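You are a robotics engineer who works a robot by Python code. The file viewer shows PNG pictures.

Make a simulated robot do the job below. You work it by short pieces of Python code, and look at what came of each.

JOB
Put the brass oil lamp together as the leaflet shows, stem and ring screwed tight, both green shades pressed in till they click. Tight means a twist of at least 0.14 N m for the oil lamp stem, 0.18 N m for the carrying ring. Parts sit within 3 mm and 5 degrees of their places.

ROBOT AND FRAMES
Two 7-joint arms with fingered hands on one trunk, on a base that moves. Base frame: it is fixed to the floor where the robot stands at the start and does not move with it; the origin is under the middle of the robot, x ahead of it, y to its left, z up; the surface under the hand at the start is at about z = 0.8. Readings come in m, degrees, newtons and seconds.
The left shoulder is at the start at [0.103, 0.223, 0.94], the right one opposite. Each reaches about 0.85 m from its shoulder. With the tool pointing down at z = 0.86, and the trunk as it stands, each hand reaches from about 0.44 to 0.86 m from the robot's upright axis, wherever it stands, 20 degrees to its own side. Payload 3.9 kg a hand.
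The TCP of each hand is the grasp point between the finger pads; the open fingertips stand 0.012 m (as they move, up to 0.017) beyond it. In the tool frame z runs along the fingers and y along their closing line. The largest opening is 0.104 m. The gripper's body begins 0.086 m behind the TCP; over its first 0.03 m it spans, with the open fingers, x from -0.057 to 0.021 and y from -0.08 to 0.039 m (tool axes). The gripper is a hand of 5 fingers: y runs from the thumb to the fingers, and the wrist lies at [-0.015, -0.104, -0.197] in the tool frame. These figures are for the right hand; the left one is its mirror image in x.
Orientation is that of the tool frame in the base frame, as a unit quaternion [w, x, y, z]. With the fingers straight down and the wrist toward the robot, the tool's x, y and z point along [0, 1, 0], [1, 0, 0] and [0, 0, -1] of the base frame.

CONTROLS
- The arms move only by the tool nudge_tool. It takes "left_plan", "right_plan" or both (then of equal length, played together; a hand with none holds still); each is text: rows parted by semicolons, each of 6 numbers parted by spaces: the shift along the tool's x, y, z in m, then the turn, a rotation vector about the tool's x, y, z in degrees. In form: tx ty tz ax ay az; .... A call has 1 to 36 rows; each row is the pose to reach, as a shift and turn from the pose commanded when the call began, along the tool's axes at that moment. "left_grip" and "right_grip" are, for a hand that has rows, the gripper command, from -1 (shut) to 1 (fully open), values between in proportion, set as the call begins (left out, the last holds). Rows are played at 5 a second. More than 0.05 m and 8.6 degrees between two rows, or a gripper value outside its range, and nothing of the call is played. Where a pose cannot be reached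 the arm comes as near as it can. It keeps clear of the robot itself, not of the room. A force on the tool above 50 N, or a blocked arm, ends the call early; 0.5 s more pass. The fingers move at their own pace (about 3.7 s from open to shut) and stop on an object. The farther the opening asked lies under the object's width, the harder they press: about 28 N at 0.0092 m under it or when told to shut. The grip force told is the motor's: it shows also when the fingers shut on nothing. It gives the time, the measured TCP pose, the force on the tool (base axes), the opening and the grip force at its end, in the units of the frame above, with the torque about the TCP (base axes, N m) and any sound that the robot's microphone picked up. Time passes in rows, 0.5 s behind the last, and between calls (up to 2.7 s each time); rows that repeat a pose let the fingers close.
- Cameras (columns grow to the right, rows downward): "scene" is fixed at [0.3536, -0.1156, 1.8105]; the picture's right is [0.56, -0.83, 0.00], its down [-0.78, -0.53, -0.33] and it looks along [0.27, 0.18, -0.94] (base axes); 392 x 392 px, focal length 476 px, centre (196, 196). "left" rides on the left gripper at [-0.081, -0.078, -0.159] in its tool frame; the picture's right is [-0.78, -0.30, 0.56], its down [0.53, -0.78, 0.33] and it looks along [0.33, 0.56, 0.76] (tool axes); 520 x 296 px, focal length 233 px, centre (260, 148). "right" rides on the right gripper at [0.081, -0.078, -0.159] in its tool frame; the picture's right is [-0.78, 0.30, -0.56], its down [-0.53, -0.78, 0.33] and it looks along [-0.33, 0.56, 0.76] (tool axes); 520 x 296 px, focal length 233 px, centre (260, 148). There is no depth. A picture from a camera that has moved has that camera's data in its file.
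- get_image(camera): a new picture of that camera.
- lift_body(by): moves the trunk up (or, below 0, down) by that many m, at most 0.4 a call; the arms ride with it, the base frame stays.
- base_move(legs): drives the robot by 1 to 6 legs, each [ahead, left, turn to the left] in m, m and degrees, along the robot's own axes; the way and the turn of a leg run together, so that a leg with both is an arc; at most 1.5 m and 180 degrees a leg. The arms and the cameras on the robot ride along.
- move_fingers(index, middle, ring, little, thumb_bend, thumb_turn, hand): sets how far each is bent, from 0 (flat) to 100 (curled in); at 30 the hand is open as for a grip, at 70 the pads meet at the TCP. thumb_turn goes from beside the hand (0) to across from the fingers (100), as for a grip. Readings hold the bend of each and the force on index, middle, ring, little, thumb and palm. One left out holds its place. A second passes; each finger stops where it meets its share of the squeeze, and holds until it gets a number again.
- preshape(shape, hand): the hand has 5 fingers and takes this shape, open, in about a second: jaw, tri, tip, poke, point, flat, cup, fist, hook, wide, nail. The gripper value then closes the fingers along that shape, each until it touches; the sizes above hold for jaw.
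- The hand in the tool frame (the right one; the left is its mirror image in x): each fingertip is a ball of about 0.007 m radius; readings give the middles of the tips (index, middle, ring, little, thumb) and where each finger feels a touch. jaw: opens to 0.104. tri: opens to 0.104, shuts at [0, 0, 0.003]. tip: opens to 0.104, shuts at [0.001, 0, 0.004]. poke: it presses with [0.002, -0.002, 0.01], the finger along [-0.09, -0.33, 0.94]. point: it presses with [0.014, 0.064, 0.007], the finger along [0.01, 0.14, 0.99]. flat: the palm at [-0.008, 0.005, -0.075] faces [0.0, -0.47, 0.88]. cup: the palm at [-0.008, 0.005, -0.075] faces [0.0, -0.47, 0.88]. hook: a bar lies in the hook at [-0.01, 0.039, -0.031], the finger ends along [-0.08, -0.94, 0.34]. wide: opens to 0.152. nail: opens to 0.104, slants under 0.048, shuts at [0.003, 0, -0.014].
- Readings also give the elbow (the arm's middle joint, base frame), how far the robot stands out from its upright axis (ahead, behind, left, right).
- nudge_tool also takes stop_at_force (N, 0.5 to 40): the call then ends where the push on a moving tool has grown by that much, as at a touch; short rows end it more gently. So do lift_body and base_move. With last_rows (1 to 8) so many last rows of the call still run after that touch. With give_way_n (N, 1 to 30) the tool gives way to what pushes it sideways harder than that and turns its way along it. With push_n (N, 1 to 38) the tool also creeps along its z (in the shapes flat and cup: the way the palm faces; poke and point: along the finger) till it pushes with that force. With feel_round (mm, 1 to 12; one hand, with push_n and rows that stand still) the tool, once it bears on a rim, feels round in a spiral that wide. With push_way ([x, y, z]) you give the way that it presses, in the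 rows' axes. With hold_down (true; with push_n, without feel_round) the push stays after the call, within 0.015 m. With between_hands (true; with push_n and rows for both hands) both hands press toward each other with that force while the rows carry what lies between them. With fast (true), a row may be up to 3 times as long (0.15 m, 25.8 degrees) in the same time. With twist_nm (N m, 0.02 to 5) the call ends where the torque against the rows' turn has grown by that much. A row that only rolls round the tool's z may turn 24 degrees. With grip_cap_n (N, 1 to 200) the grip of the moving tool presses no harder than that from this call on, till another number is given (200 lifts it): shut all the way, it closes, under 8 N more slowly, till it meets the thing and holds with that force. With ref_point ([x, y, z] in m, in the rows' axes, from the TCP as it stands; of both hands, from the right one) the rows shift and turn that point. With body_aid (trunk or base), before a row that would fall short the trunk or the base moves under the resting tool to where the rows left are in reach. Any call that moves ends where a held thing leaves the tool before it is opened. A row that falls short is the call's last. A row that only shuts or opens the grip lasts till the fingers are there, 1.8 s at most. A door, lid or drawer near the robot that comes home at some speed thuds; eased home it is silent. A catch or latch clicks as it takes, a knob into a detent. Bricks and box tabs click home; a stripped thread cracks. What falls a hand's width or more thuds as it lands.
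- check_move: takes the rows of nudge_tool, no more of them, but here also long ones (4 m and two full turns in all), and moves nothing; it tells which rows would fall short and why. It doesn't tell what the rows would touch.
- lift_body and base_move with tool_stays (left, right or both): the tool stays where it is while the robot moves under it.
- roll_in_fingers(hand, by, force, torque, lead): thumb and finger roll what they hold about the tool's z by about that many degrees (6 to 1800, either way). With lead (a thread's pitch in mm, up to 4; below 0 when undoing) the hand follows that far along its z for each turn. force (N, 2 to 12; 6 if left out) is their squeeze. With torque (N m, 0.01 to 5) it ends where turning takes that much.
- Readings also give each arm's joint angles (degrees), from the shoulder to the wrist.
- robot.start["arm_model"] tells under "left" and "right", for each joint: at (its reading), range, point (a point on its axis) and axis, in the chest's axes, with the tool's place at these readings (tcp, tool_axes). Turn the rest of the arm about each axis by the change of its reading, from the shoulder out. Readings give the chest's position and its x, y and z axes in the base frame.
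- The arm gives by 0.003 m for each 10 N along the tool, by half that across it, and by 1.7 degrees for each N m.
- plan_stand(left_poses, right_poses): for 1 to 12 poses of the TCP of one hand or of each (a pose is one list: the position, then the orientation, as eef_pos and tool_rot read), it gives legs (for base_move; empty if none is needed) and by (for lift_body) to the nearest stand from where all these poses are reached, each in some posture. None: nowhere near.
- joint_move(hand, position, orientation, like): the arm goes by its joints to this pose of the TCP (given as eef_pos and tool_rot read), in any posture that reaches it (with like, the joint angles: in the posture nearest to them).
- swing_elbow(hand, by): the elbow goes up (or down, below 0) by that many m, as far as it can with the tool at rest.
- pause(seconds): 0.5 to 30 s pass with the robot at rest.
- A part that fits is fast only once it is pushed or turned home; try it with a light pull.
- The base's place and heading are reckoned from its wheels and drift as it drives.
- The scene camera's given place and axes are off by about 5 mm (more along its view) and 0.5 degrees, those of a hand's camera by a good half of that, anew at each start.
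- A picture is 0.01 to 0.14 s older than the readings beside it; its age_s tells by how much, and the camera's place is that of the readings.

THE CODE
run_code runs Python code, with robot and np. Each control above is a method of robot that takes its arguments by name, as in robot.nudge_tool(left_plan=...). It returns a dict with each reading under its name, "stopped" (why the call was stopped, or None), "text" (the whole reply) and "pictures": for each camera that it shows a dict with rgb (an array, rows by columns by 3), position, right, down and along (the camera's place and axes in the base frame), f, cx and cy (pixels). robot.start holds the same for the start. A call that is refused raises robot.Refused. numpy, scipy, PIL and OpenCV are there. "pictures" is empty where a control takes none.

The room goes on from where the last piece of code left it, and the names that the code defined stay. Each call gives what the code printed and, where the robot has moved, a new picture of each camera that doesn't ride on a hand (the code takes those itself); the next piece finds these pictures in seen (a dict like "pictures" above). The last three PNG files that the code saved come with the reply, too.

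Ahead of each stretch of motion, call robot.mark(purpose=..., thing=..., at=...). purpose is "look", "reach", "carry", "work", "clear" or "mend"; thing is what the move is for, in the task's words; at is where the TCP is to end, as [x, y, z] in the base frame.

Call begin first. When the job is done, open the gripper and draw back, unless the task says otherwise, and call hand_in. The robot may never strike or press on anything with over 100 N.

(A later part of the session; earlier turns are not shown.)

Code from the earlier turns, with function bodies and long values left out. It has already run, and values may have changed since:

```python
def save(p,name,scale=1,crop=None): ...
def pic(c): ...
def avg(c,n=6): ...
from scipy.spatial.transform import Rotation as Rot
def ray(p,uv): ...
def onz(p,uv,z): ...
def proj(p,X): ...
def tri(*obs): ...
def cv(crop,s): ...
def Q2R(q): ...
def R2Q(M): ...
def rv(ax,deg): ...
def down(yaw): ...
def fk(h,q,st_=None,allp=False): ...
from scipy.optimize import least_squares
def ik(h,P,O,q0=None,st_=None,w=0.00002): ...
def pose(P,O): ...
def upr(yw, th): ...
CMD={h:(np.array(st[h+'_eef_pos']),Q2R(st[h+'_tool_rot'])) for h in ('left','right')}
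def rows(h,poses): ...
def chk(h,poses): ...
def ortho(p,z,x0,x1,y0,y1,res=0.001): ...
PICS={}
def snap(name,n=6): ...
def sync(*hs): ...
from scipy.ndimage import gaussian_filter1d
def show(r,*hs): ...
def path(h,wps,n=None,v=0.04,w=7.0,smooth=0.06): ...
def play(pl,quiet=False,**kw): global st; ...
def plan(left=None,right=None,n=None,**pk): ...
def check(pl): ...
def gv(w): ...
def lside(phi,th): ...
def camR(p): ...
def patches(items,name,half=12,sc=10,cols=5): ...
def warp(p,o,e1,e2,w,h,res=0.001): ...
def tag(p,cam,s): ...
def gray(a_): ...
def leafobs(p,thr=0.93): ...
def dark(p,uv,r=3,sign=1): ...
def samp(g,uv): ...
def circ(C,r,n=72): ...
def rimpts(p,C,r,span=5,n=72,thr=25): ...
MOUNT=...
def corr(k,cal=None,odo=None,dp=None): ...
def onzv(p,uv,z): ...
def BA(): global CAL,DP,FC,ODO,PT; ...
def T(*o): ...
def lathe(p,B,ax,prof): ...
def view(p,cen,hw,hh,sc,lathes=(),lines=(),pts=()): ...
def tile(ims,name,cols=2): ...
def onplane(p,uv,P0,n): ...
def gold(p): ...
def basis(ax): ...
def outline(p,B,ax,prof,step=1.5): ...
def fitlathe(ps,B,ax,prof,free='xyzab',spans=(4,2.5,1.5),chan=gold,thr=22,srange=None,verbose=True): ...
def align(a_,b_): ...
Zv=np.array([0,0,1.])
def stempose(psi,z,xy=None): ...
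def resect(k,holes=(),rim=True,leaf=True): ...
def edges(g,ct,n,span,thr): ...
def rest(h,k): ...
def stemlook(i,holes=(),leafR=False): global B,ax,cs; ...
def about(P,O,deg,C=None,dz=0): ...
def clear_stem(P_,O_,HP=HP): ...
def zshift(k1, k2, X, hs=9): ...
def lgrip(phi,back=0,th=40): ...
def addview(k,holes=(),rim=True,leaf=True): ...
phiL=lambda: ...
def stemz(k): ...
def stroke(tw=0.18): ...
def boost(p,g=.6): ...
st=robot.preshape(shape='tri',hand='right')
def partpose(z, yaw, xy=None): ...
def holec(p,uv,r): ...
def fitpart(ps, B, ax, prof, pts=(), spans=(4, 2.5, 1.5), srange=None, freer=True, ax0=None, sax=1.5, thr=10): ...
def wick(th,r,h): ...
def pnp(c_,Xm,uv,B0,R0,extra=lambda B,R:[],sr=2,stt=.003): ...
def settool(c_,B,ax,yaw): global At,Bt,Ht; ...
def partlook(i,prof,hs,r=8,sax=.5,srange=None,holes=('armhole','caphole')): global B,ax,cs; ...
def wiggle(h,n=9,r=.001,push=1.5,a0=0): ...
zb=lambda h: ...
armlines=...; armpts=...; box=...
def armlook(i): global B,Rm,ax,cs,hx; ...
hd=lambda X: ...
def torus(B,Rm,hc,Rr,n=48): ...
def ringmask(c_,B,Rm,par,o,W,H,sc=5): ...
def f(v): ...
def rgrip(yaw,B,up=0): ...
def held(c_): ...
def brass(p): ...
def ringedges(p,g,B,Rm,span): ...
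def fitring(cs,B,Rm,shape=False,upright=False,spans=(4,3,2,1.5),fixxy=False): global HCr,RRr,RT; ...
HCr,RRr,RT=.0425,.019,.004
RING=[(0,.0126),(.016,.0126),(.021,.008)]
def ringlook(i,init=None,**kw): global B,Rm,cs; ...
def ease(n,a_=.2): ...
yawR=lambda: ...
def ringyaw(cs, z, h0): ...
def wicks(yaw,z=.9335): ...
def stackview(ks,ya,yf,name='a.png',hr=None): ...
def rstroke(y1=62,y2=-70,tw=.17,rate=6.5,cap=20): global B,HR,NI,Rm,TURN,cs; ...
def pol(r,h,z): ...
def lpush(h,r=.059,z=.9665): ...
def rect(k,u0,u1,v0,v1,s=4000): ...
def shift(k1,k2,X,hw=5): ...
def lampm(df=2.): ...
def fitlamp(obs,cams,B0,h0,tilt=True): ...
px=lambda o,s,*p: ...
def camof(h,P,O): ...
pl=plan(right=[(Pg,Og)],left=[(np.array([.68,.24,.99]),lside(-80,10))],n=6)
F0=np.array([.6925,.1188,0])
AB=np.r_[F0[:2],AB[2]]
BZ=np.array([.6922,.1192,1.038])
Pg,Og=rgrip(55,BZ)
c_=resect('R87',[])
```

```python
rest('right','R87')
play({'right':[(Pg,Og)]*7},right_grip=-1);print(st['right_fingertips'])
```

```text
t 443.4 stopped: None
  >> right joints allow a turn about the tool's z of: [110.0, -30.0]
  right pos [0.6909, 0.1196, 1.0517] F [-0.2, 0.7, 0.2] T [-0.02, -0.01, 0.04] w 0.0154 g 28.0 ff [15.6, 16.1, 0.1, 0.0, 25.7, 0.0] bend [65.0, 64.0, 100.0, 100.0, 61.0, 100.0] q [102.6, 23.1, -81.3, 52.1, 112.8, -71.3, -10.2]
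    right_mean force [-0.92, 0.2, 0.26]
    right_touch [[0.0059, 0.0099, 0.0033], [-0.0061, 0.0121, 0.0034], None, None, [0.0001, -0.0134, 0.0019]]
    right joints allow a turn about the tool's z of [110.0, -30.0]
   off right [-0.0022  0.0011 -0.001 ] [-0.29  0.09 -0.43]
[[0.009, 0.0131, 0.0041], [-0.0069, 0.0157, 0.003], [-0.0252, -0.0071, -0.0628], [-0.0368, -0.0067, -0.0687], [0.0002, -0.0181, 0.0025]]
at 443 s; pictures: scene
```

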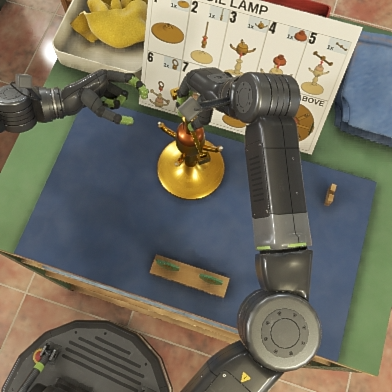

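```python
robot.mark(purpose='work',thing='carrying ring and oil lamp stem, tightened',at=list(Pg))
play({'right':[rgrip(55-1.3*i,BZ) for i in range(1,25)]},twist_nm=.2);print(st['right_fingertips'],yawR())
snap('L88');snap('R88');snap('S88')
cL=resect('L88',[],rim=False);cR=resect('R88',[]);cS=corr('S88')
B2,R2=fitring([cL,cR],BZ,rv(Zv,ringyaw([cL,cR],1.038,8)),upright=True)
shift('S85','S88',list(wicks(55.5))[:3]+[armpts(AB,rv(Zv,53.5))[1],pol(.075,215,FC[2]),pol(.075,130,FC[2])])
tile([view(c,u,hw,hh,s,lathes=[(B2,R2[:,2],RING)],lines=[torus(B2,R2,HCr,RRr),circ(FC[:3],FC[3])]+armlines(AB,rv(Zv,53.5))[1::2],pts=wicks(55.5)) for c,u,hw,hh,s in ((cS,[185,135],60,60,6),(cR,[250,215],90,80,4.5),(cL,[360,200],130,95,3))],'a.png',2)
```

```text
t 446.8 stopped: stopped in row 11 (right hand): the torque grew by the amount asked; the commanded pose is now the measured one
  >> right joints allow a turn about the tool's z of: [100.0, -40.0]
  >> stopped in row 11 (right hand): the torque grew by the amount asked; the commanded pose is now the measured one
  right pos [0.6912, 0.1193, 1.0511] F [-1.7, 0.6, -0.1] T [0.04, -0.04, 0.23] w 0.0148 g 28.1 ff [16.4, 15.7, 0.0, 0.0, 27.4, 0.0] bend [65.0, 63.0, 100.0, 100.0, 62.0, 100.0] q [105.1, 27.2, -86.5, 62.2, 108.3, -63.7, 7.0]
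    right_touch [[0.0061, 0.0095, 0.0032], [-0.0073, 0.0121, 0.0049], None, None, [-0.0015, -0.0126, 0.0019]]
    right joints allow a turn about the tool's z of [100.0, -40.0]
   off right [-0.0015  0.0011 -0.0016] [-0.39  0.32 19.27]
[[0.009, 0.0131, 0.0041], [-0.0083, 0.016, 0.0043], [-0.0252, -0.0038, -0.0646], [-0.0377, -0.0059, -0.0705], [-0.0007, -0.0163, 0.0021]] 43.068990415869436
L88 14 0  resect L88 [ 0.96  1.07  1.6  -0.   -0.06  0.05] mad 0.14
R88 8 48  resect R88 [-1.05  0.58  0.88 -0.02  0.02  0.05] mad 0.32
ring [0.6927 0.1184 1.038 ] [0. 0. 1.] heading 16.5 [103, 72] mad 0.40 shape [0.0425 0.019  0.004 ] [-0.12  0.42]
S88 hd 100.5 px [ 0.11 -0.09] d mm [ 0.3 -0.1  0. ] dh -0.23
S88 hd -169.5 px [ 0.   -0.09] d mm [0.2 0.1 0. ] dh -0.07
S88 hd -79.5 px [ 0.03 -0.02] d mm [ 0.1 -0.   0. ] dh 0.06
S88 hd -126.5 px [-0.19  0.07] d mm [-0.3  0.2  0. ] dh -0.30
S88 hd -145.0 px [ 2.66 -0.36] d mm [ 3.9 -4.4  0. ] dh 4.49
S88 hd 130.0 px [ 0.01 -0.35] d mm [0.7 0.5 0. ] dh -0.64
at 447 s; pictures: scene, a.png
```

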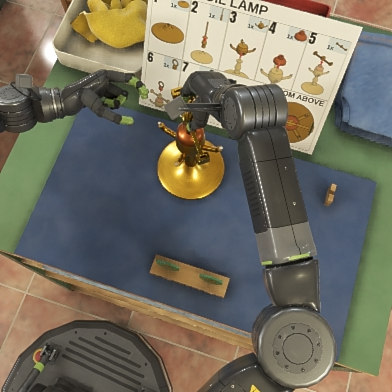

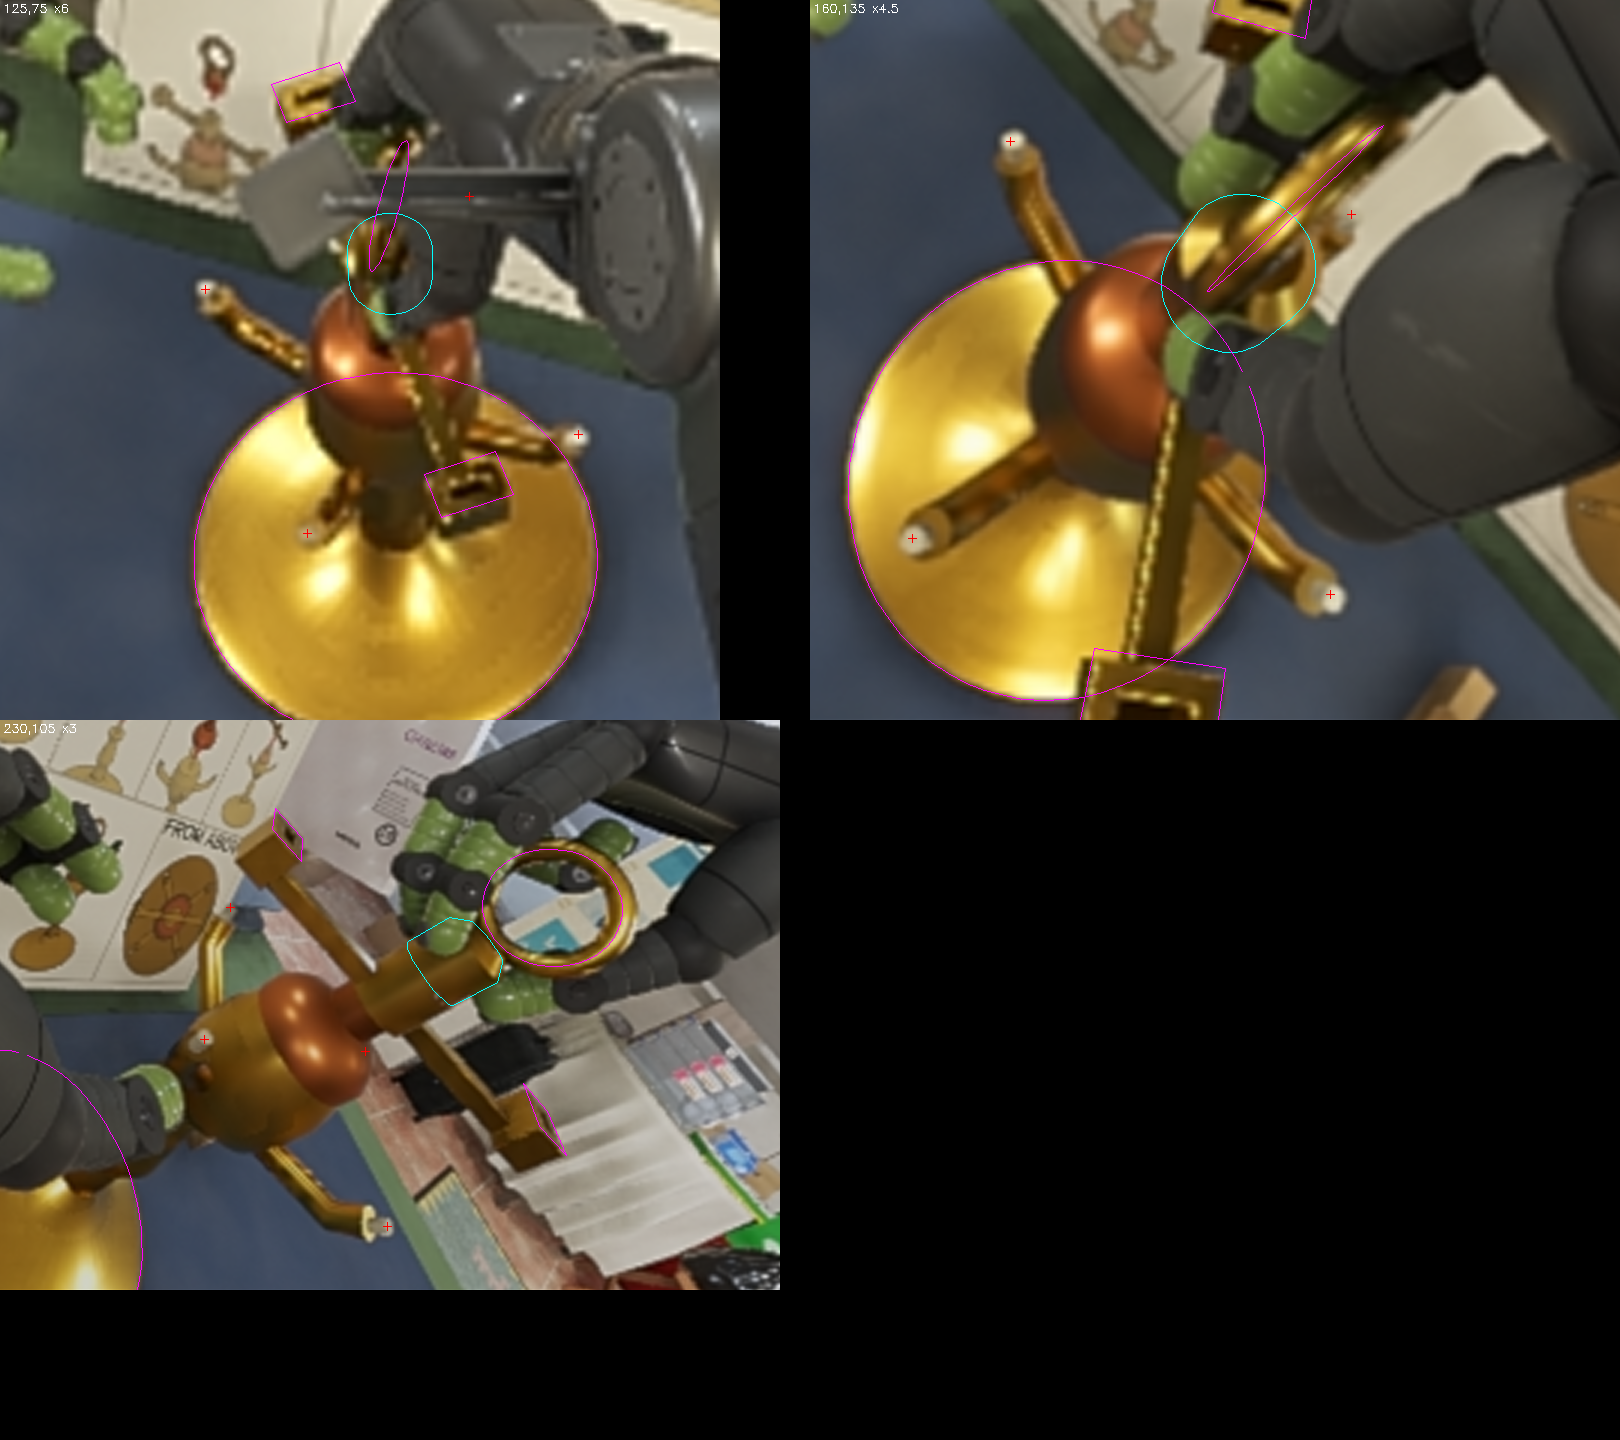

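```python
rest('right','R88');P,O=CMD['right']
robot.mark(purpose='clear',thing='carrying ring',at=list(P+[0,0,.08]))
play({'right':[(P,O)]},right_grip=gv(.056))
if max(st['right_finger forces'])<1:
    G1=np.array([.478,.027,.925])
    pl=plan(right=[(P+[0,0,.085],O),(np.array([.61,.085,1.135]),down(32)@rv([0,1,0],11)),(np.array([.50,.038,1.03]),down(17)),(G1,down(15.5))],smooth=0.04)
    if check(pl):
        robot.mark(purpose='reach',thing='green shade',at=[.478,.027,.87])
        play(pl)
        snap('L89');snap('R89');snap('S89');save(PICS['L89'],'a.png',2);save(PICS['R89'],'b.png',2)
```

```text
t 448.7 stopped: None
  >> right joints allow a turn about the tool's z of: [100.0, -40.0]
  right pos [0.6916, 0.1192, 1.051] F [0.2, -0.1, 0.0] T [-0.02, 0.05, -0.01] w 0.0573 g 0.2 ff [0.0, 0.0, 0.0, 0.0, 0.1, 0.0] bend [48.0, 48.0, 95.0, 96.0, 47.0, 100.0] q [105.2, 27.3, -86.7, 62.4, 108.1, -63.5, 7.5]
    right_mean force [-0.41, 0.62, -0.19]
    right joints allow a turn about the tool's z of [100.0, -40.0]
   off right [ 0.0004  0.     -0.0023] [-0.13  0.16 -0.42]
15 rows: every row is in reach
t 452.2 stopped: None
  >> right joints allow a turn about the tool's z of: [90.0, -240.0]
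  right pos [0.4756, 0.0245, 0.9231] F [-0.5, -0.7, -0.3] T [0.01, 0.01, 0.04] w 0.0574 g 0.0 ff [0.0, 0.0, 0.1, 0.0, 0.0, 0.0] bend [48.0, 48.0, 95.0, 96.0, 47.0, 100.0] q [113.5, 47.4, -110.3, 136.6, 55.9, -73.9, 91.3]
    right joints allow a turn about the tool's z of [90.0, -240.0]
   off right [-0.0024 -0.0025 -0.0019] [ 0.14  0.18 -0.13]
at 452 s; pictures: scene, a.png, b.png
```

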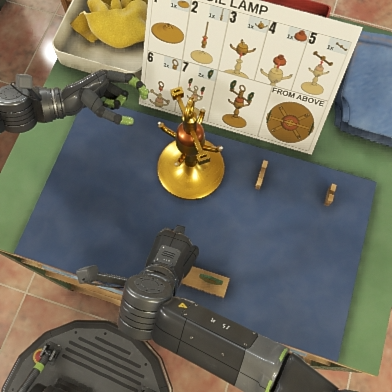

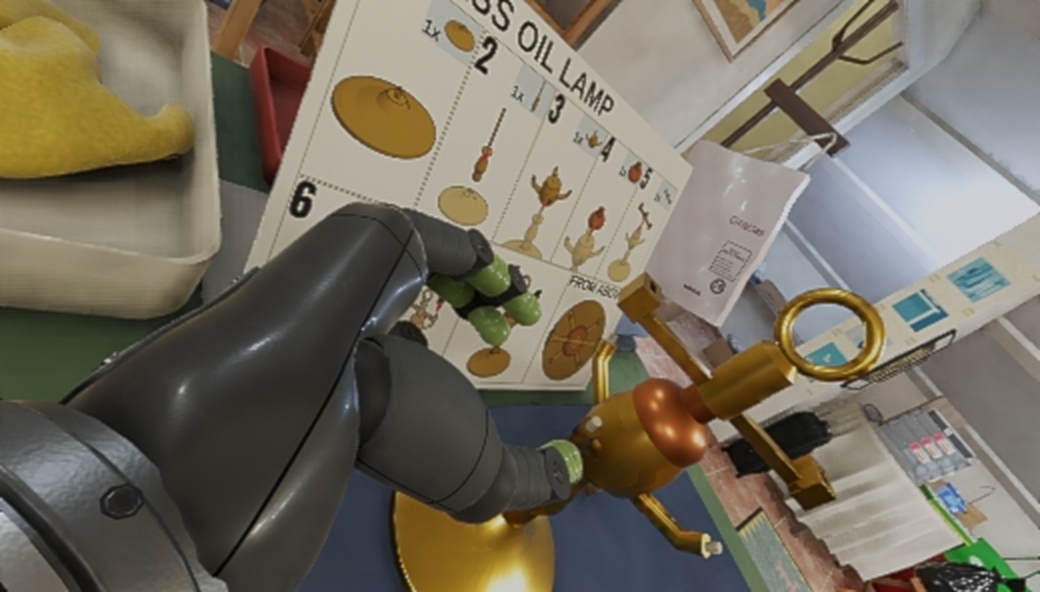

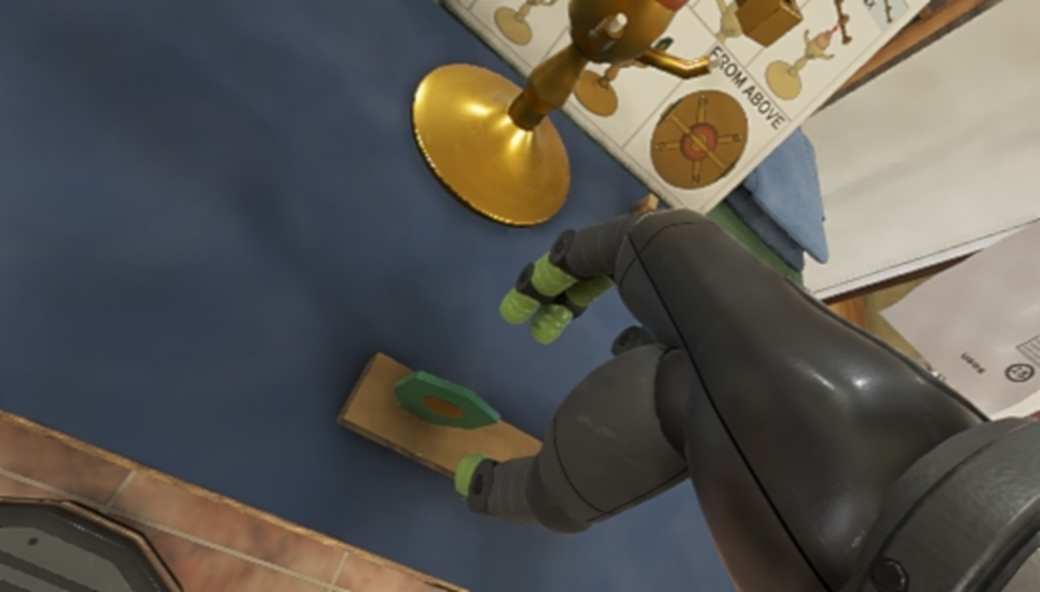

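```python
cR=resect('R89',[]);cL=resect('L89',[],rim=False)
def green(p):
    a_=p['rgb'];return 300*(a_[...,1]-np.maximum(a_[...,0],a_[...,2]))/(a_[...,1]+20)
SP=dict(R=.0275,t=.0025)
def shv(C,Rm,R=None,t=None):
    # shade frame: x = normal, y = across, z = up
    R=R or SP['R'];t=t or SP['t'];a_=np.radians(np.arange(7)*360/7)
    return [C+np.stack([0*a_+s_*t,R*np.sin(a_),R*np.cos(a_)],1)@Rm.T for s_ in (-1,1)]
def shl(C,Rm): return [np.r_[x,x[:1]] for x in shv(C,Rm)]
C1=np.array([.478,.027,.8645]);R1=rv(Zv,15.5)
tile([view(corr(k),C1,w,w*.8,280/w,lines=shl(C1,R1)) for k,w in (('R89',35),('R77',35),('R48',50),('R49',70),('R27',50),('R0',35))],'a.png',3)
```

```text
R89 2 67  resect R89 [-0.26  0.25  0.19 -0.14  0.02  0.  ] mad 0.37
L89 14 0  resect L89 [ 0.95  1.09  1.61  0.   -0.06  0.04] mad 0.19
at 452 s; pictures: a.png
```

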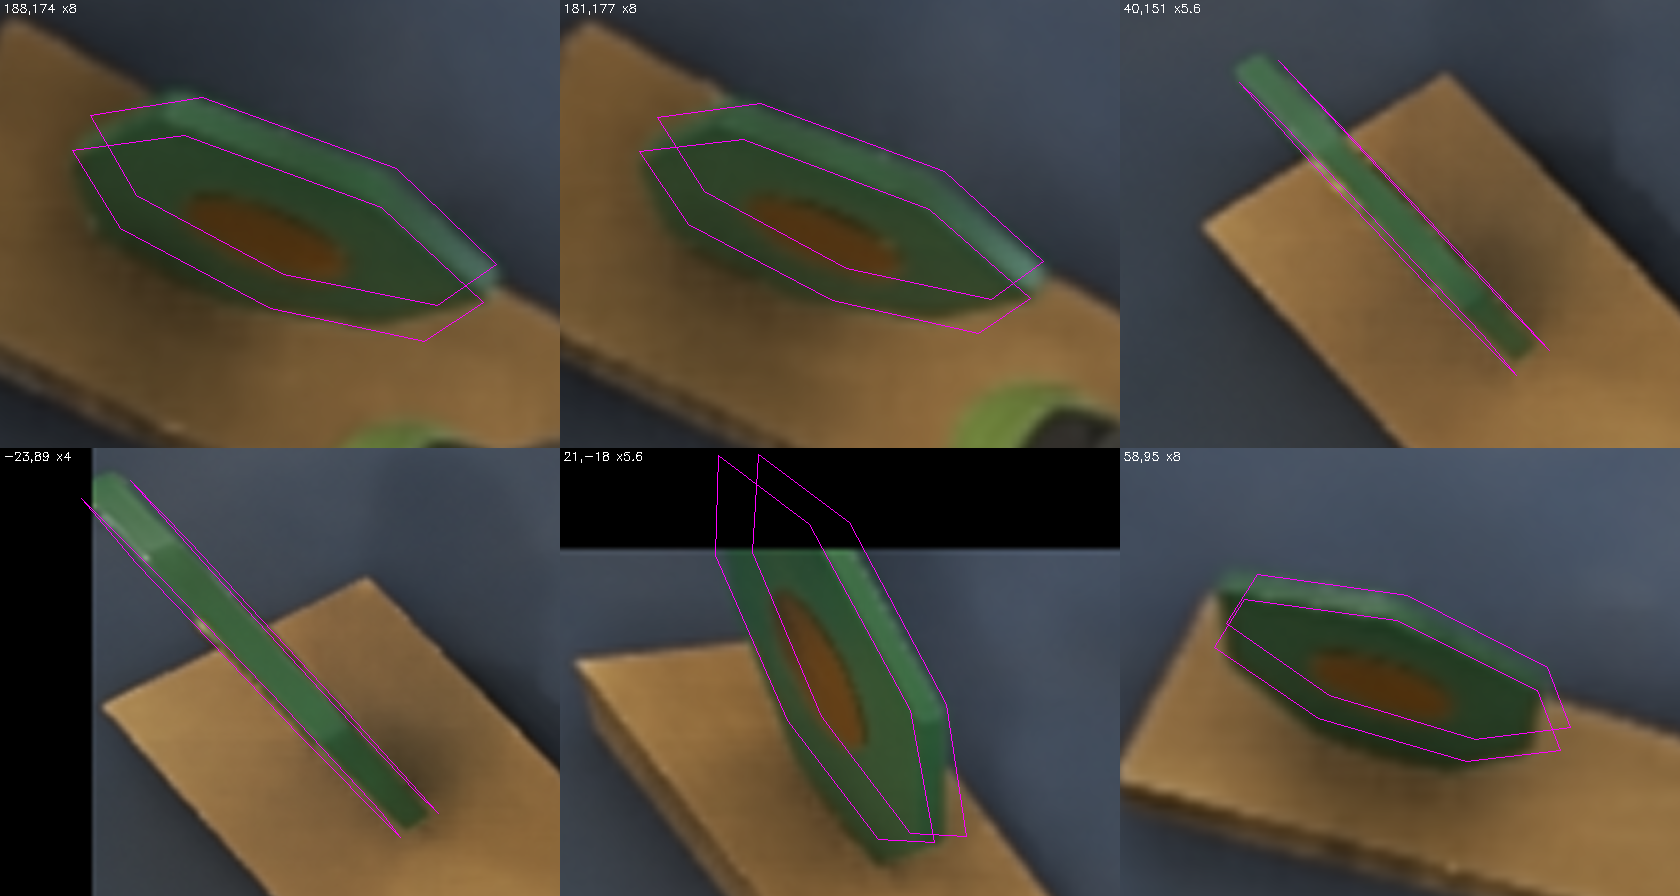

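```python
SQ=np.array([.028,.024,.019,.024,-.005,.016,-.02,.006,-.03,.002,.0105])
def shv(C,Rm,q=None):
    q=SQ if q is None else q;h=[(0,q[0])]+[(q[i],q[i+1]) for i in (1,3,5,7)];h=np.array(h+[(-a_,b_) for a_,b_ in h[:0:-1]])
    return [C+np.c_[np.full(len(h),s_*q[9]),h]@Rm.T for s_ in (-1,1)]
def disc(C,Rm,s_,q=None):
    q=SQ if q is None else q;t=np.linspace(0,2*np.pi,33);return C+np.c_[0*t+s_*(q[9]+.0004),q[10]*np.cos(t),q[10]*np.sin(t)]@Rm.T
def shl(C,Rm): return [np.r_[x,x[:1]] for x in shv(C,Rm)]+[disc(C,Rm,-1)]
from scipy.spatial import ConvexHull
def sd(uv,pts):
    E=ConvexHull(uv).equations;return (pts@E[:,:2].T+E[:,2]).max(1)
def hullpts(c,g,X,span,thr,step=1.5):
    uv=proj(c,X);H=ConvexHull(uv);V=uv[H.vertices];ct=[];n=[]
    for a_,b_ in zip(V,np.roll(V,-1,0)):
        L=np.linalg.norm(b_-a_);m=np.array([b_[1]-a_[1],a_[0]-b_[0]])/L;m*=np.sign(m@(a_-uv.mean(0)))
        for s_ in (np.arange(max(1,int(L/step)))+.5)/max(1,int(L/step)): ct.append(a_+s_*(b_-a_));n.append(m)
    out=[];s=np.arange(-span-1.2,span+1.21,.1)
    for x,m in zip(ct,n):
        if not(span+2<x[0]<g.shape[1]-span-2 and span+2<x[1]<g.shape[0]-span-2): continue
        v=samp(g,x+s[:,None]*m);d=-gaussian_filter1d(v,5,order=1);i=d.argmax()
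        if 12<i<len(s)-13 and v[i-12]-v[i+12]>thr: out.append(x+s[i]*m)
    return np.array(out).reshape(-1,2)
def grn(p): a_=p['rgb'];return a_[...,1]-np.maximum(a_[...,0],a_[...,2])
def red(p): a_=p['rgb'];return a_[...,0]-a_[...,1]
def fitshade(cs,C,Rm,shape=False,spans=(5,3,2),sr=3,freecam=0,extra=None):
    global SQ
    for span in spans:
        D=[]
        for c in cs:
            s_=np.sign((c['position']-C)@Rm[:,0]);cosv=abs((c['position']-C)@Rm[:,0])/np.linalg.norm(c['position']-C)
            D.append((c,s_,hullpts(c,grn(c),np.concatenate(shv(C,Rm)),span,8),hullpts(c,red(c),disc(C,Rm,s_)[:-1],span,12) if cosv>.25 else np.zeros((0,2))))
        def f(v):
            C2=C+v[:3]*1e-3;R2=Rot.from_rotvec(np.radians(v[3:6])).as_matrix()@Rm;q=SQ+v[6:17]*1e-3*shape;o=v[17:].reshape(-1,2)*freecam
            r=[sd(proj(c,np.concatenate(shv(C2,R2,q)))+o[j],e) for j,(c,s_,e,d) in enumerate(D)]+[sd(proj(c,disc(C2,R2,s_,q))+o[j],d) for j,(c,s_,e,d) in enumerate(D) if len(d)]
            return np.concatenate(r+[v[:3]*.1,v[3:6]/sr,v[6:17]*.1,v[17:]*3]+([extra(C2,R2)] if extra else []))
        s=least_squares(f,np.zeros(17+2*len(cs)),loss='cauchy',f_scale=span/4);v=s.x;C=C+v[:3]*1e-3;Rm=Rot.from_rotvec(np.radians(v[3:6])).as_matrix()@Rm
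        if shape: SQ=SQ+v[6:17]*1e-3
    print('shade',C,'up',Rm[:,2],'heading %.1f'%np.degrees(np.arctan2(Rm[1,0],Rm[0,0])),[(len(d[2]),len(d[3])) for d in D],'mad %.2f'%np.median(abs(s.fun)),(SQ*1e3).round(1) if shape else '',v[17:].round(1) if freecam else '');return C,Rm
ks=('R89','R77','R48','R49','R27','R0','R1','R70')
C1,R1=fitshade([corr(k) for k in ks],np.array([.478,.027,.8645]),rv(Zv,15.5),shape=True,spans=(5,4,3,2),freecam=1)
tile([view(corr(k),C1,w,w*.8,280/w,lines=shl(C1,R1)) for k,w in (('R89',35),('R77',35),('R48',50),('R49',70),('R27',50),('R0',35),('R1',30),('R70',25),('S76',20))],'a.png',3)
```

```text
shade [0.4776 0.028  0.8627] up [0.0005 0.0087 1.    ] heading 15.8 [(81, 32), (77, 32), (101, 0), (152, 0), (79, 38), (66, 32), (49, 0), (32, 22)] mad 0.12 [ 27.9  23.4  18.4  23.3 -11.7  20.9 -15.4  10.3 -32.4   2.   11.2] [ 0.  -0.2 -0.  -0.   0.   0.1  0.1  0.  -0.2 -0.1 -0.6 -0.3 -0.2  0.   0.1 -0. ]
at 452 s; pictures: a.png
```

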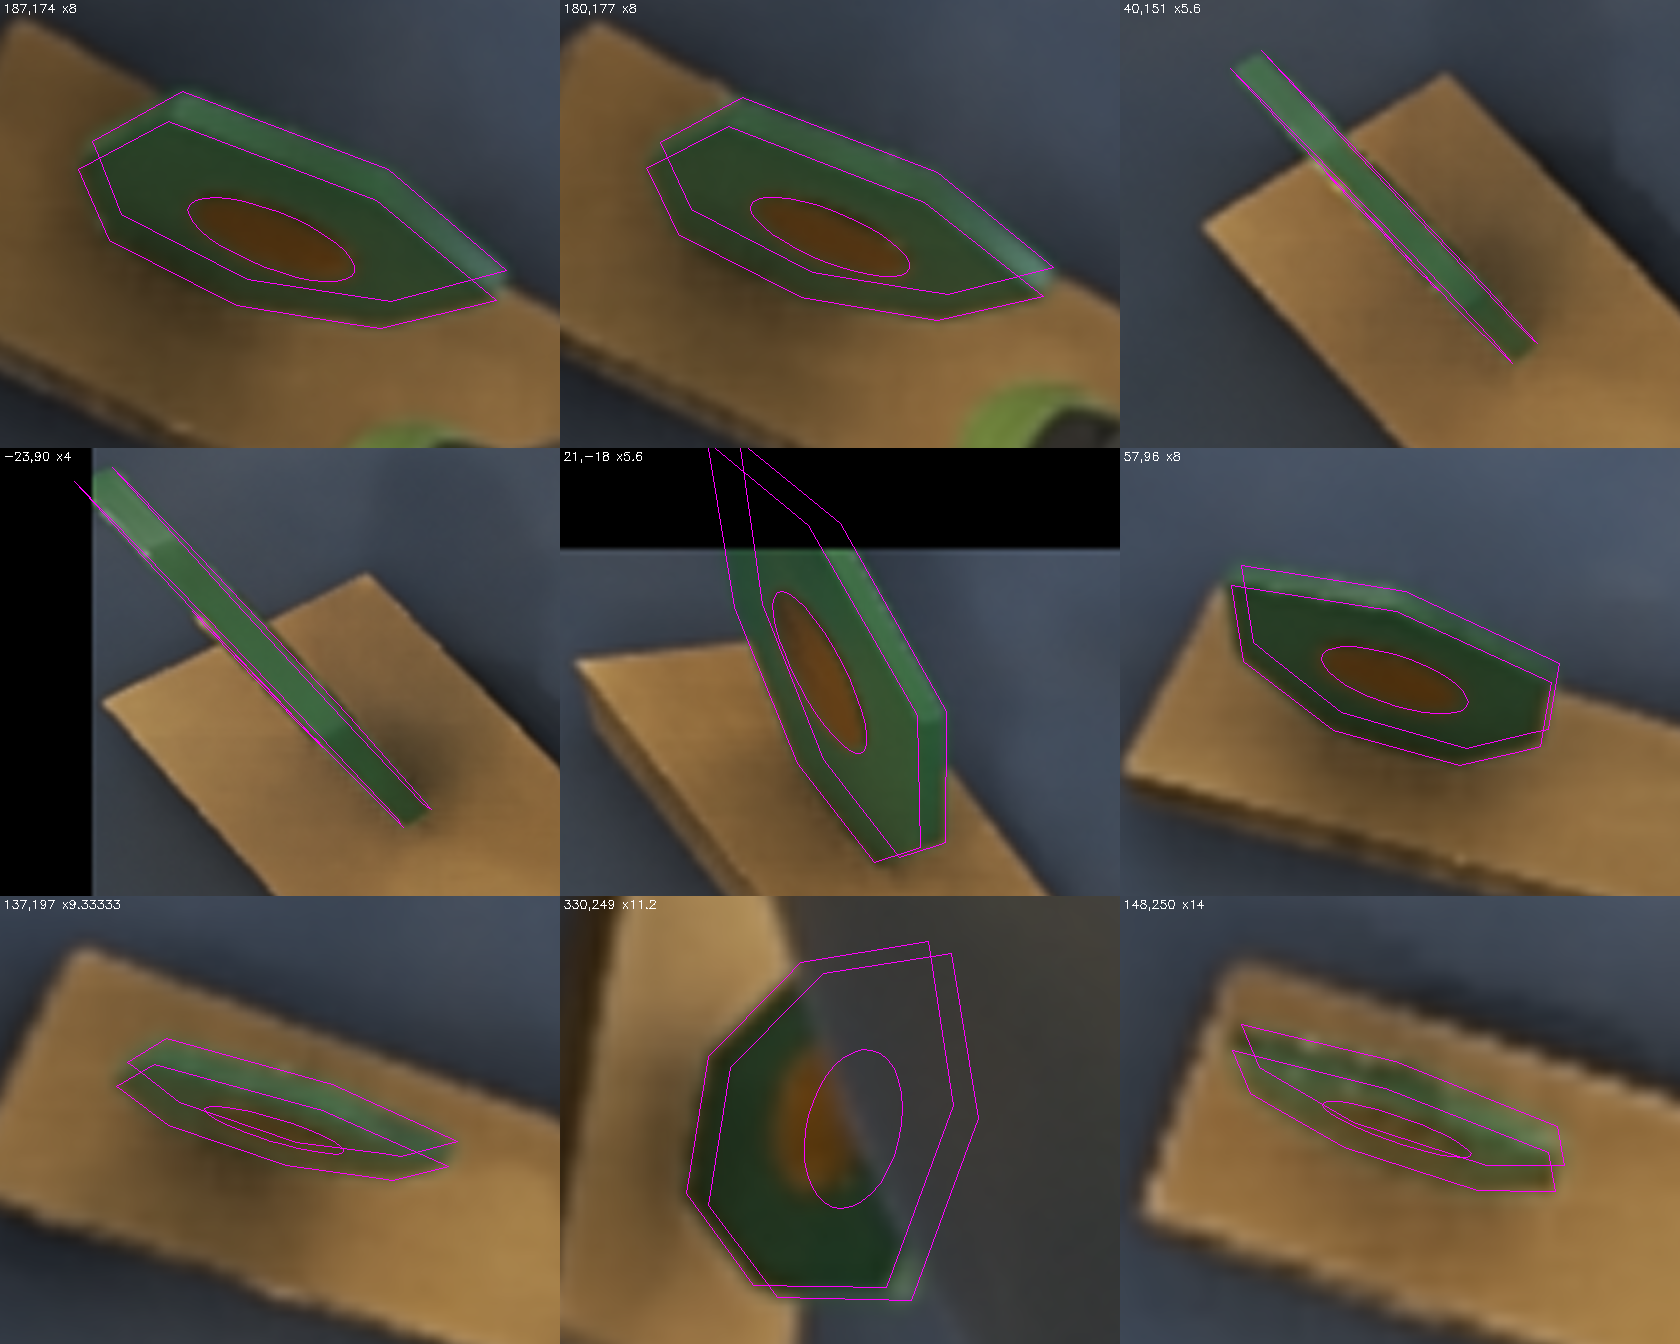

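```python
C1,R1=fitshade([cR],C1,R1,sr=.3,extra=lambda C,R:[(C[2]-.8627)*1e4])
rest('right','R89')
Pg=np.array([C1[0],C1[1],.8657]);Og=down(15.8)
pl=plan(right=[(Pg+[0,0,.035],Og),(Pg,Og)],n=7)
if check(pl):
    play(pl,right_grip=gv(.022))
    snap('R90');cR=resect('R90',[])
    Ca,Ra=fitshade([cR],C1,R1,sr=.3,spans=(3,2),extra=lambda C,R:[(C[2]-.8627)*1e4]);print((cR['tP']-Pg)*1e3,'in tool',(Ca-cR['tP'])@cR['tO']*1e3,st['right_fingertips'])
    tile([view(cR,Ca,60,45,6,lines=shl(Ca,Ra)),view(cR,Ca,60,45,6)],'a.png')
```

```text
shade [0.4778 0.0281 0.8627] up [0.0006 0.0075 1.    ] heading 15.9 [(80, 32)] mad 0.10  
7 rows: every row is in reach
t 453.9 stopped: None
  >> right joints allow a turn about the tool's z of: [90.0, -50.0]
  right pos [0.4776, 0.0296, 0.8644] F [0.1, 0.2, -0.1] T [0.0, 0.02, -0.04] w 0.022 g 0.1 ff [0.1, 0.0, 0.1, 0.0, 0.1, 0.0] bend [62.0, 62.0, 95.0, 96.0, 62.0, 100.0] q [105.1, 45.0, -115.0, 134.7, 43.7, -72.2, 96.2]
    right joints allow a turn about the tool's z of [90.0, -50.0]
   off right [-0.0002  0.0015 -0.0013] [ 0.14  0.18 -0.43]
R90 1 67  resect R90 [ 0.05  1.   -0.17 -0.16  0.21  0.06] mad 0.41
shade [0.4778 0.0289 0.8627] up [0.0004 0.0073 1.    ] heading 15.9 [(74, 32)] mad 0.18  
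[ 0.2566  2.835  -0.8137] in tool [-1.9093 -0.7719  2.1862] [[0.0091, 0.0173, 0.0043], [-0.0093, 0.018, 0.0043], [-0.0254, -0.0072, -0.0551], [-0.0364, -0.0076, -0.0625], [-0.0006, -0.0187, 0.0027]]
at 454 s; pictures: scene, a.png
```

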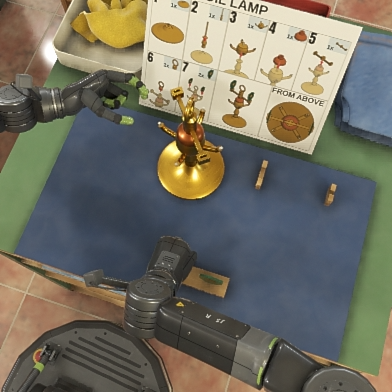

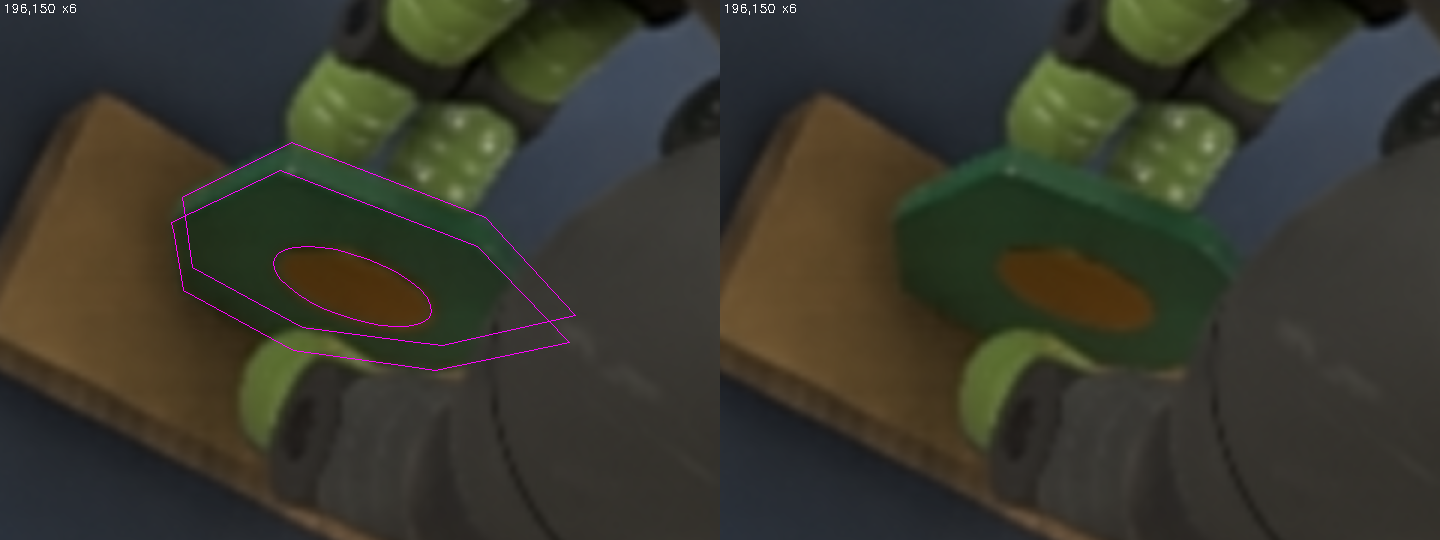

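```python
rest('right','R90');P,O=CMD['right'];P=P+O@[-.0015,-.0003,-.0006];O=Og
play({'right':[(P,O)]*7},right_grip=-1);print(st['right_fingertips'])
snap('R91');cR=resect('R91',[])
Ca,Ra=fitshade([cR],Ca,Ra,sr=2,spans=(3,2),extra=lambda C,R:[(C[2]-.8627)*1e4]);print('in tool',(Ca-cR['tP'])@cR['tO']*1e3)
tile([view(cR,Ca,60,45,6,lines=shl(Ca,Ra)),view(cR,Ca,60,45,6)],'a.png')
```

```text
t 455.8 stopped: None
  >> right joints allow a turn about the tool's z of: [90.0, -50.0]
  right pos [0.478, 0.0302, 0.8652] F [-0.2, 0.2, 0.0] T [0.04, -0.06, -0.02] w 0.0002 g 28.2 ff [12.5, 12.2, 0.0, 0.0, 24.3, 0.0] bend [70.0, 70.0, 100.0, 100.0, 70.0, 100.0] q [105.2, 45.3, -115.2, 135.0, 42.9, -72.2, 95.9]
    right_mean force [0.17, 0.07, 0.21]
    right_touch [[0.0068, 0.0024, 0.0028], [-0.0079, 0.0024, 0.0028], None, None, [0.0001, -0.0017, 0.0024]]
    right joints allow a turn about the tool's z of [90.0, -50.0]
   off right [-0.0002  0.0008 -0.0003] [ 0.09 -0.64  0.14]
[[0.0066, 0.0065, 0.0041], [-0.0081, 0.0056, 0.0033], [-0.0246, -0.0071, -0.0616], [-0.0361, -0.0073, -0.0678], [-0.0004, -0.0071, 0.0023]]
R91 1 67  resect R91 [ 0.09  0.22 -0.1  -0.17  0.31  0.03] mad 0.36
shade [0.4804 0.0286 0.8627] up [0.0656 0.0073 0.9978] heading 14.7 [(70, 13)] mad 0.14  
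in tool [-1.2431  1.0903  3.4314]
at 456 s; pictures: scene, a.png
```

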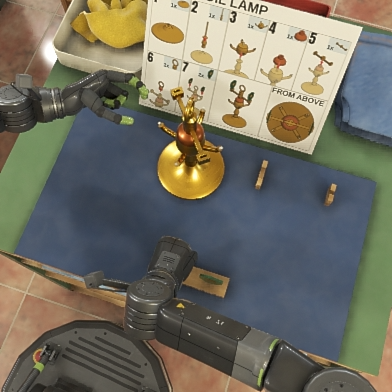

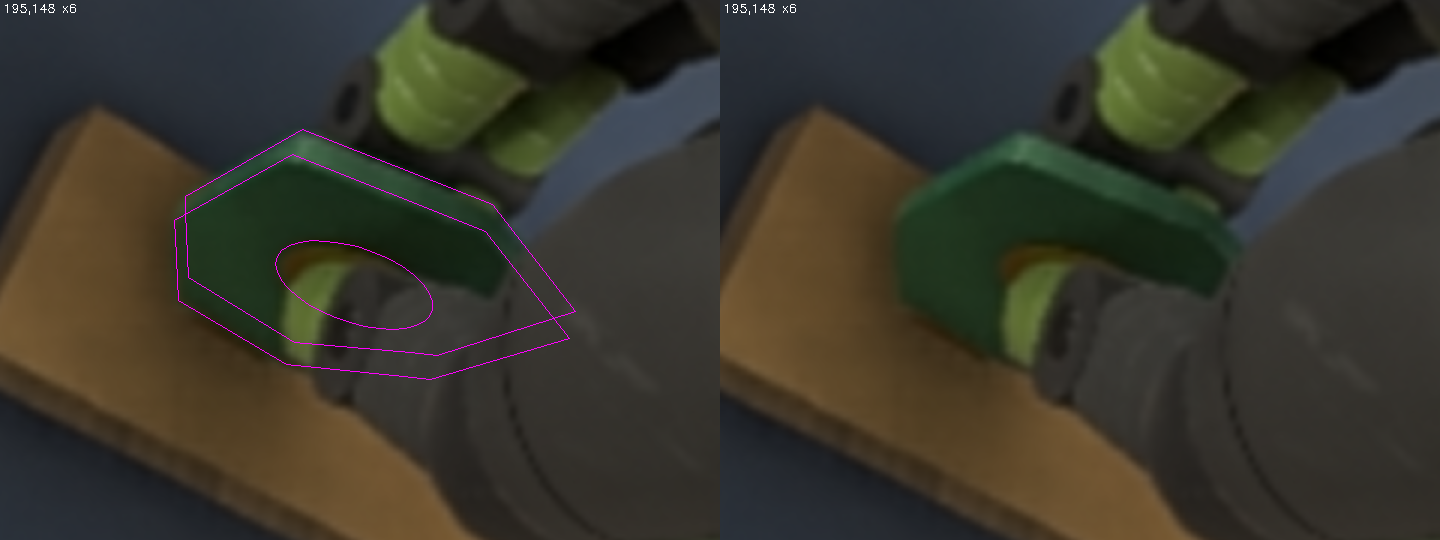

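```python
P,O=CMD['right']
SOCK=[pol(.0702,53.5,1.0334),pol(-.0702,53.5,1.0334)]
robot.mark(purpose='carry',thing='green shade',at=list(SOCK[0]+[0,0,.037]))
play({'right':[(P+np.array([.0005,0,.035])*e,O) for e in (.06,.2,.42,.7,.92,1)]})
snap('R92');snap('S92');cR=resect('R92',[])
Ca,Ra=fitshade([cR],Ca+[0,0,.035],Ra,sr=2,spans=(3,2),extra=lambda C,R:[(((C-cR['tP'])@cR['tO'])[1]-.0003)*3e3]);print('in tool',(Ca-cR['tP'])@cR['tO']*1e3)
tile([view(cR,Ca-[0,0,.02],70,55,5,lines=shl(Ca,Ra)),view(cR,Ca-[0,0,.02],70,55,5)],'a.png')
```

```text
t 457.5 stopped: None
  >> right joints allow a turn about the tool's z of: [90.0, -240.0]
  right pos [0.4785, 0.0275, 0.8994] F [0.5, -0.4, -0.5] T [0.02, 0.01, -0.01] w 0.0002 g 28.2 ff [12.5, 12.2, 0.0, 0.1, 24.7, 0.1] bend [70.0, 70.0, 100.0, 100.0, 70.0, 100.0] q [109.6, 46.7, -111.7, 136.1, 50.2, -73.5, 92.7]
    right_touch [[0.0069, 0.0014, 0.0033], [-0.0076, 0.002, 0.0033], None, None, [-0.0002, -0.0023, 0.0017]]
    right joints allow a turn about the tool's z of [90.0, -240.0]
   off right [-0.0002 -0.0019 -0.0011] [-0.   -0.57  0.14]
R92 2 68  resect R92 [ 0.79 -0.16  0.31 -0.14  0.08  0.  ] mad 0.46
shade [0.4791 0.0275 0.899 ] up [0.0626 0.0243 0.9977] heading 13.7 [(71, 13)] mad 0.12  
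in tool [-0.8559  0.3155  2.2111]
at 458 s; pictures: scene, a.png
```

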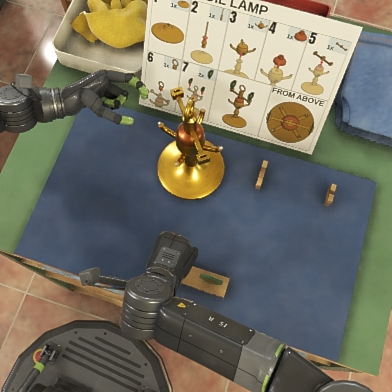

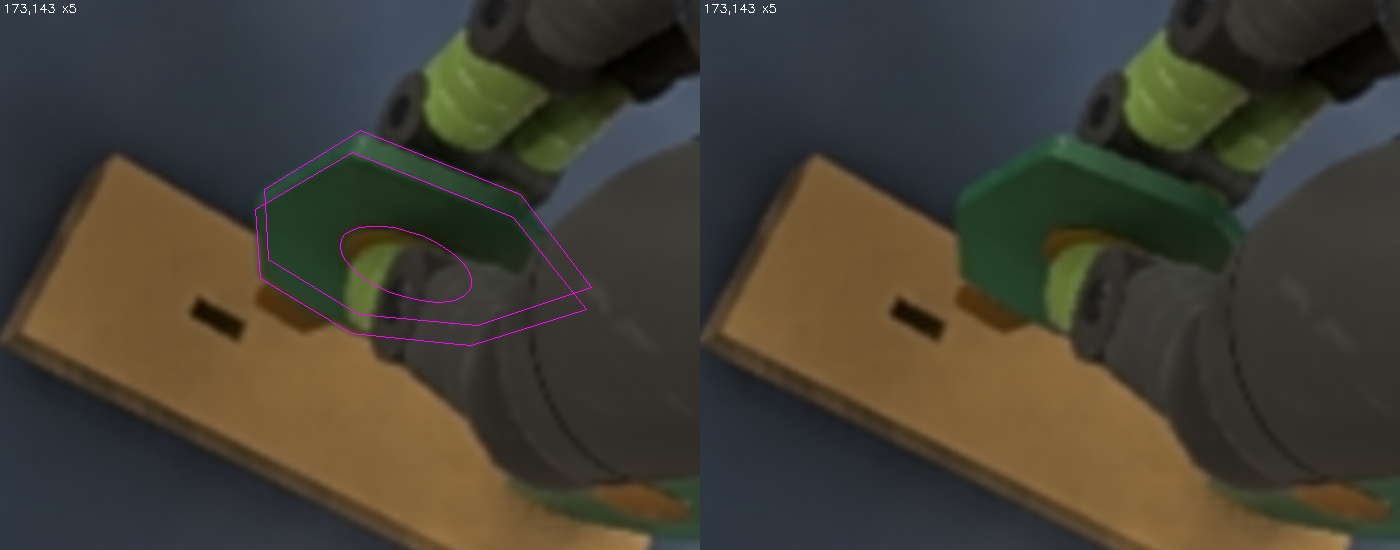

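```python
for p in ((256,298),(305,333)): print((onplane(cR,px((173,143),5,*p),Ca-.0018*Ra[:,0],Ra[:,0])-Ca)@Ra*1e3)
def setshade(c_,C,Rm):
    global Ct,Rt
    Ct=(C-c_['tP'])@c_['tO'];Rt=c_['tO'].T@Rm
def heldshade(c_): return c_['tP']+c_['tO']@Ct,c_['tO']@Rt
TL=.046
def shpose(tip,h):
    Rm=rv(Zv,h);O=Rm@Rt.T;return np.array(tip)+[0,0,TL]-O@Ct,O
setshade(cR,Ca,Ra);rest('right','R92')
Pf,Of=shpose(SOCK[0]+[0,0,.016],53.5);print(Pf,Of[:,2])
pl=plan(right=[(np.array([.51,.06,1.03]),down(22)),(np.array([.62,.165,1.12]),down(38)),(np.array([.70,.192,1.12]),down(50)),(Pf+[0,0,.018],Of),(Pf,Of)],smooth=.04)
ok=check(pl)
for p,o in pl['right']: print(p.round(3),np.linalg.norm((p-F0)[:2]).round(3))
print(ik('right',Pf+[0,0,.018],Of))
```

```text
[ -1.8      6.5509 -40.8591]
[ -1.8     -6.1422 -42.9842]
[0.7333 0.1753 1.0976] [ 0.0408  0.0623 -0.9972]
15 rows: every row is in reach
[0.48  0.03  0.907] 0.231
[0.484 0.034 0.924] 0.225
[0.491 0.041 0.951] 0.216
[0.5   0.05  0.988] 0.205
[0.511 0.06  1.023] 0.191
[0.531 0.08  1.047] 0.166
[0.555 0.103 1.067] 0.138
[0.579 0.126 1.087] 0.113
[0.604 0.149 1.106] 0.094
[0.633 0.168 1.119] 0.078
[0.669 0.181 1.12 ] 0.067
[0.704 0.186 1.119] 0.068
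[0.725 0.179 1.112] 0.069
[0.732 0.176 1.102] 0.069
[0.733 0.175 1.098] 0.07
(array([107.1948,   6.915 , -72.1485,  35.311 ,  92.9835, -71.5555, -16.578 ]), np.float64(8.680813450269124e-05))
at 458 s; pictures: scene
```

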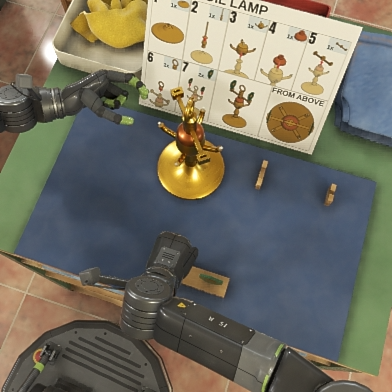

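```python
play(pl)
TL=.042;TW=.0058;TT=.0018
def tabl(C,Rm): return [C+np.array([[s_*TT,-TW,-.0324],[s_*TT,-TW,-TL],[s_*TT,TW,-TL],[s_*TT,TW,-.0324]])@Rm.T for s_ in (-1,1)]
def slotl(S,h): return [box(S,rv(Zv,h),0,.002,.006,0),box(S,rv(Zv,h),0,.0073,.0112,0)]
snap('L93');snap('R93');snap('S93');cL=resect('L93',[],rim=False);cR=resect('R93',[])
Ca,Ra=heldshade(cR);print(Ca,Ra[:,2])
tile([view(cL,Ca-[0,0,.03],50,40,7,lines=shl(Ca,Ra)[:2]+tabl(Ca,Ra)+slotl(SOCK[0],53.5)),view(cL,Ca-[0,0,.03],50,40,7),view(cR,Ca-[0,0,.04],50,40,7,lines=shl(Ca,Ra)+tabl(Ca,Ra)+slotl(SOCK[0],53.5)),view(cR,Ca-[0,0,.04],50,40,7)],'a.png')
```

```text
t 461.1 stopped: None
  >> right joints allow a turn about the tool's z of: [90.0, -10.0]
  right pos [0.7327, 0.1758, 1.097] F [-0.4, 0.7, 0.0] T [-0.01, 0.0, 0.02] w 0.0005 g 27.6 ff [12.9, 12.8, 0.0, 0.0, 25.6, 0.0] bend [70.0, 71.0, 100.0, 100.0, 69.0, 100.0] q [109.5, 11.0, -85.4, 41.9, 104.2, -65.1, -14.3]
    right_touch [[0.0067, 0.0025, 0.0029], [-0.0088, 0.0022, 0.003], None, None, [-0.0011, -0.0017, 0.0012]]
    right joints allow a turn about the tool's z of [90.0, -10.0]
   off right [-0.0006  0.0005 -0.0006] [ 0.14 -0.01  0.07]
L93 14 0  resect L93 [ 0.93  1.    1.55 -0.01 -0.07  0.06] mad 0.17
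R93 6 33  resect R93 [0.17 0.94 0.51 0.04 0.01 0.02] mad 0.28
[0.7347 0.1757 1.0954] [-0.0006 -0.0041  1.    ]
at 461 s; pictures: scene, a.png
```

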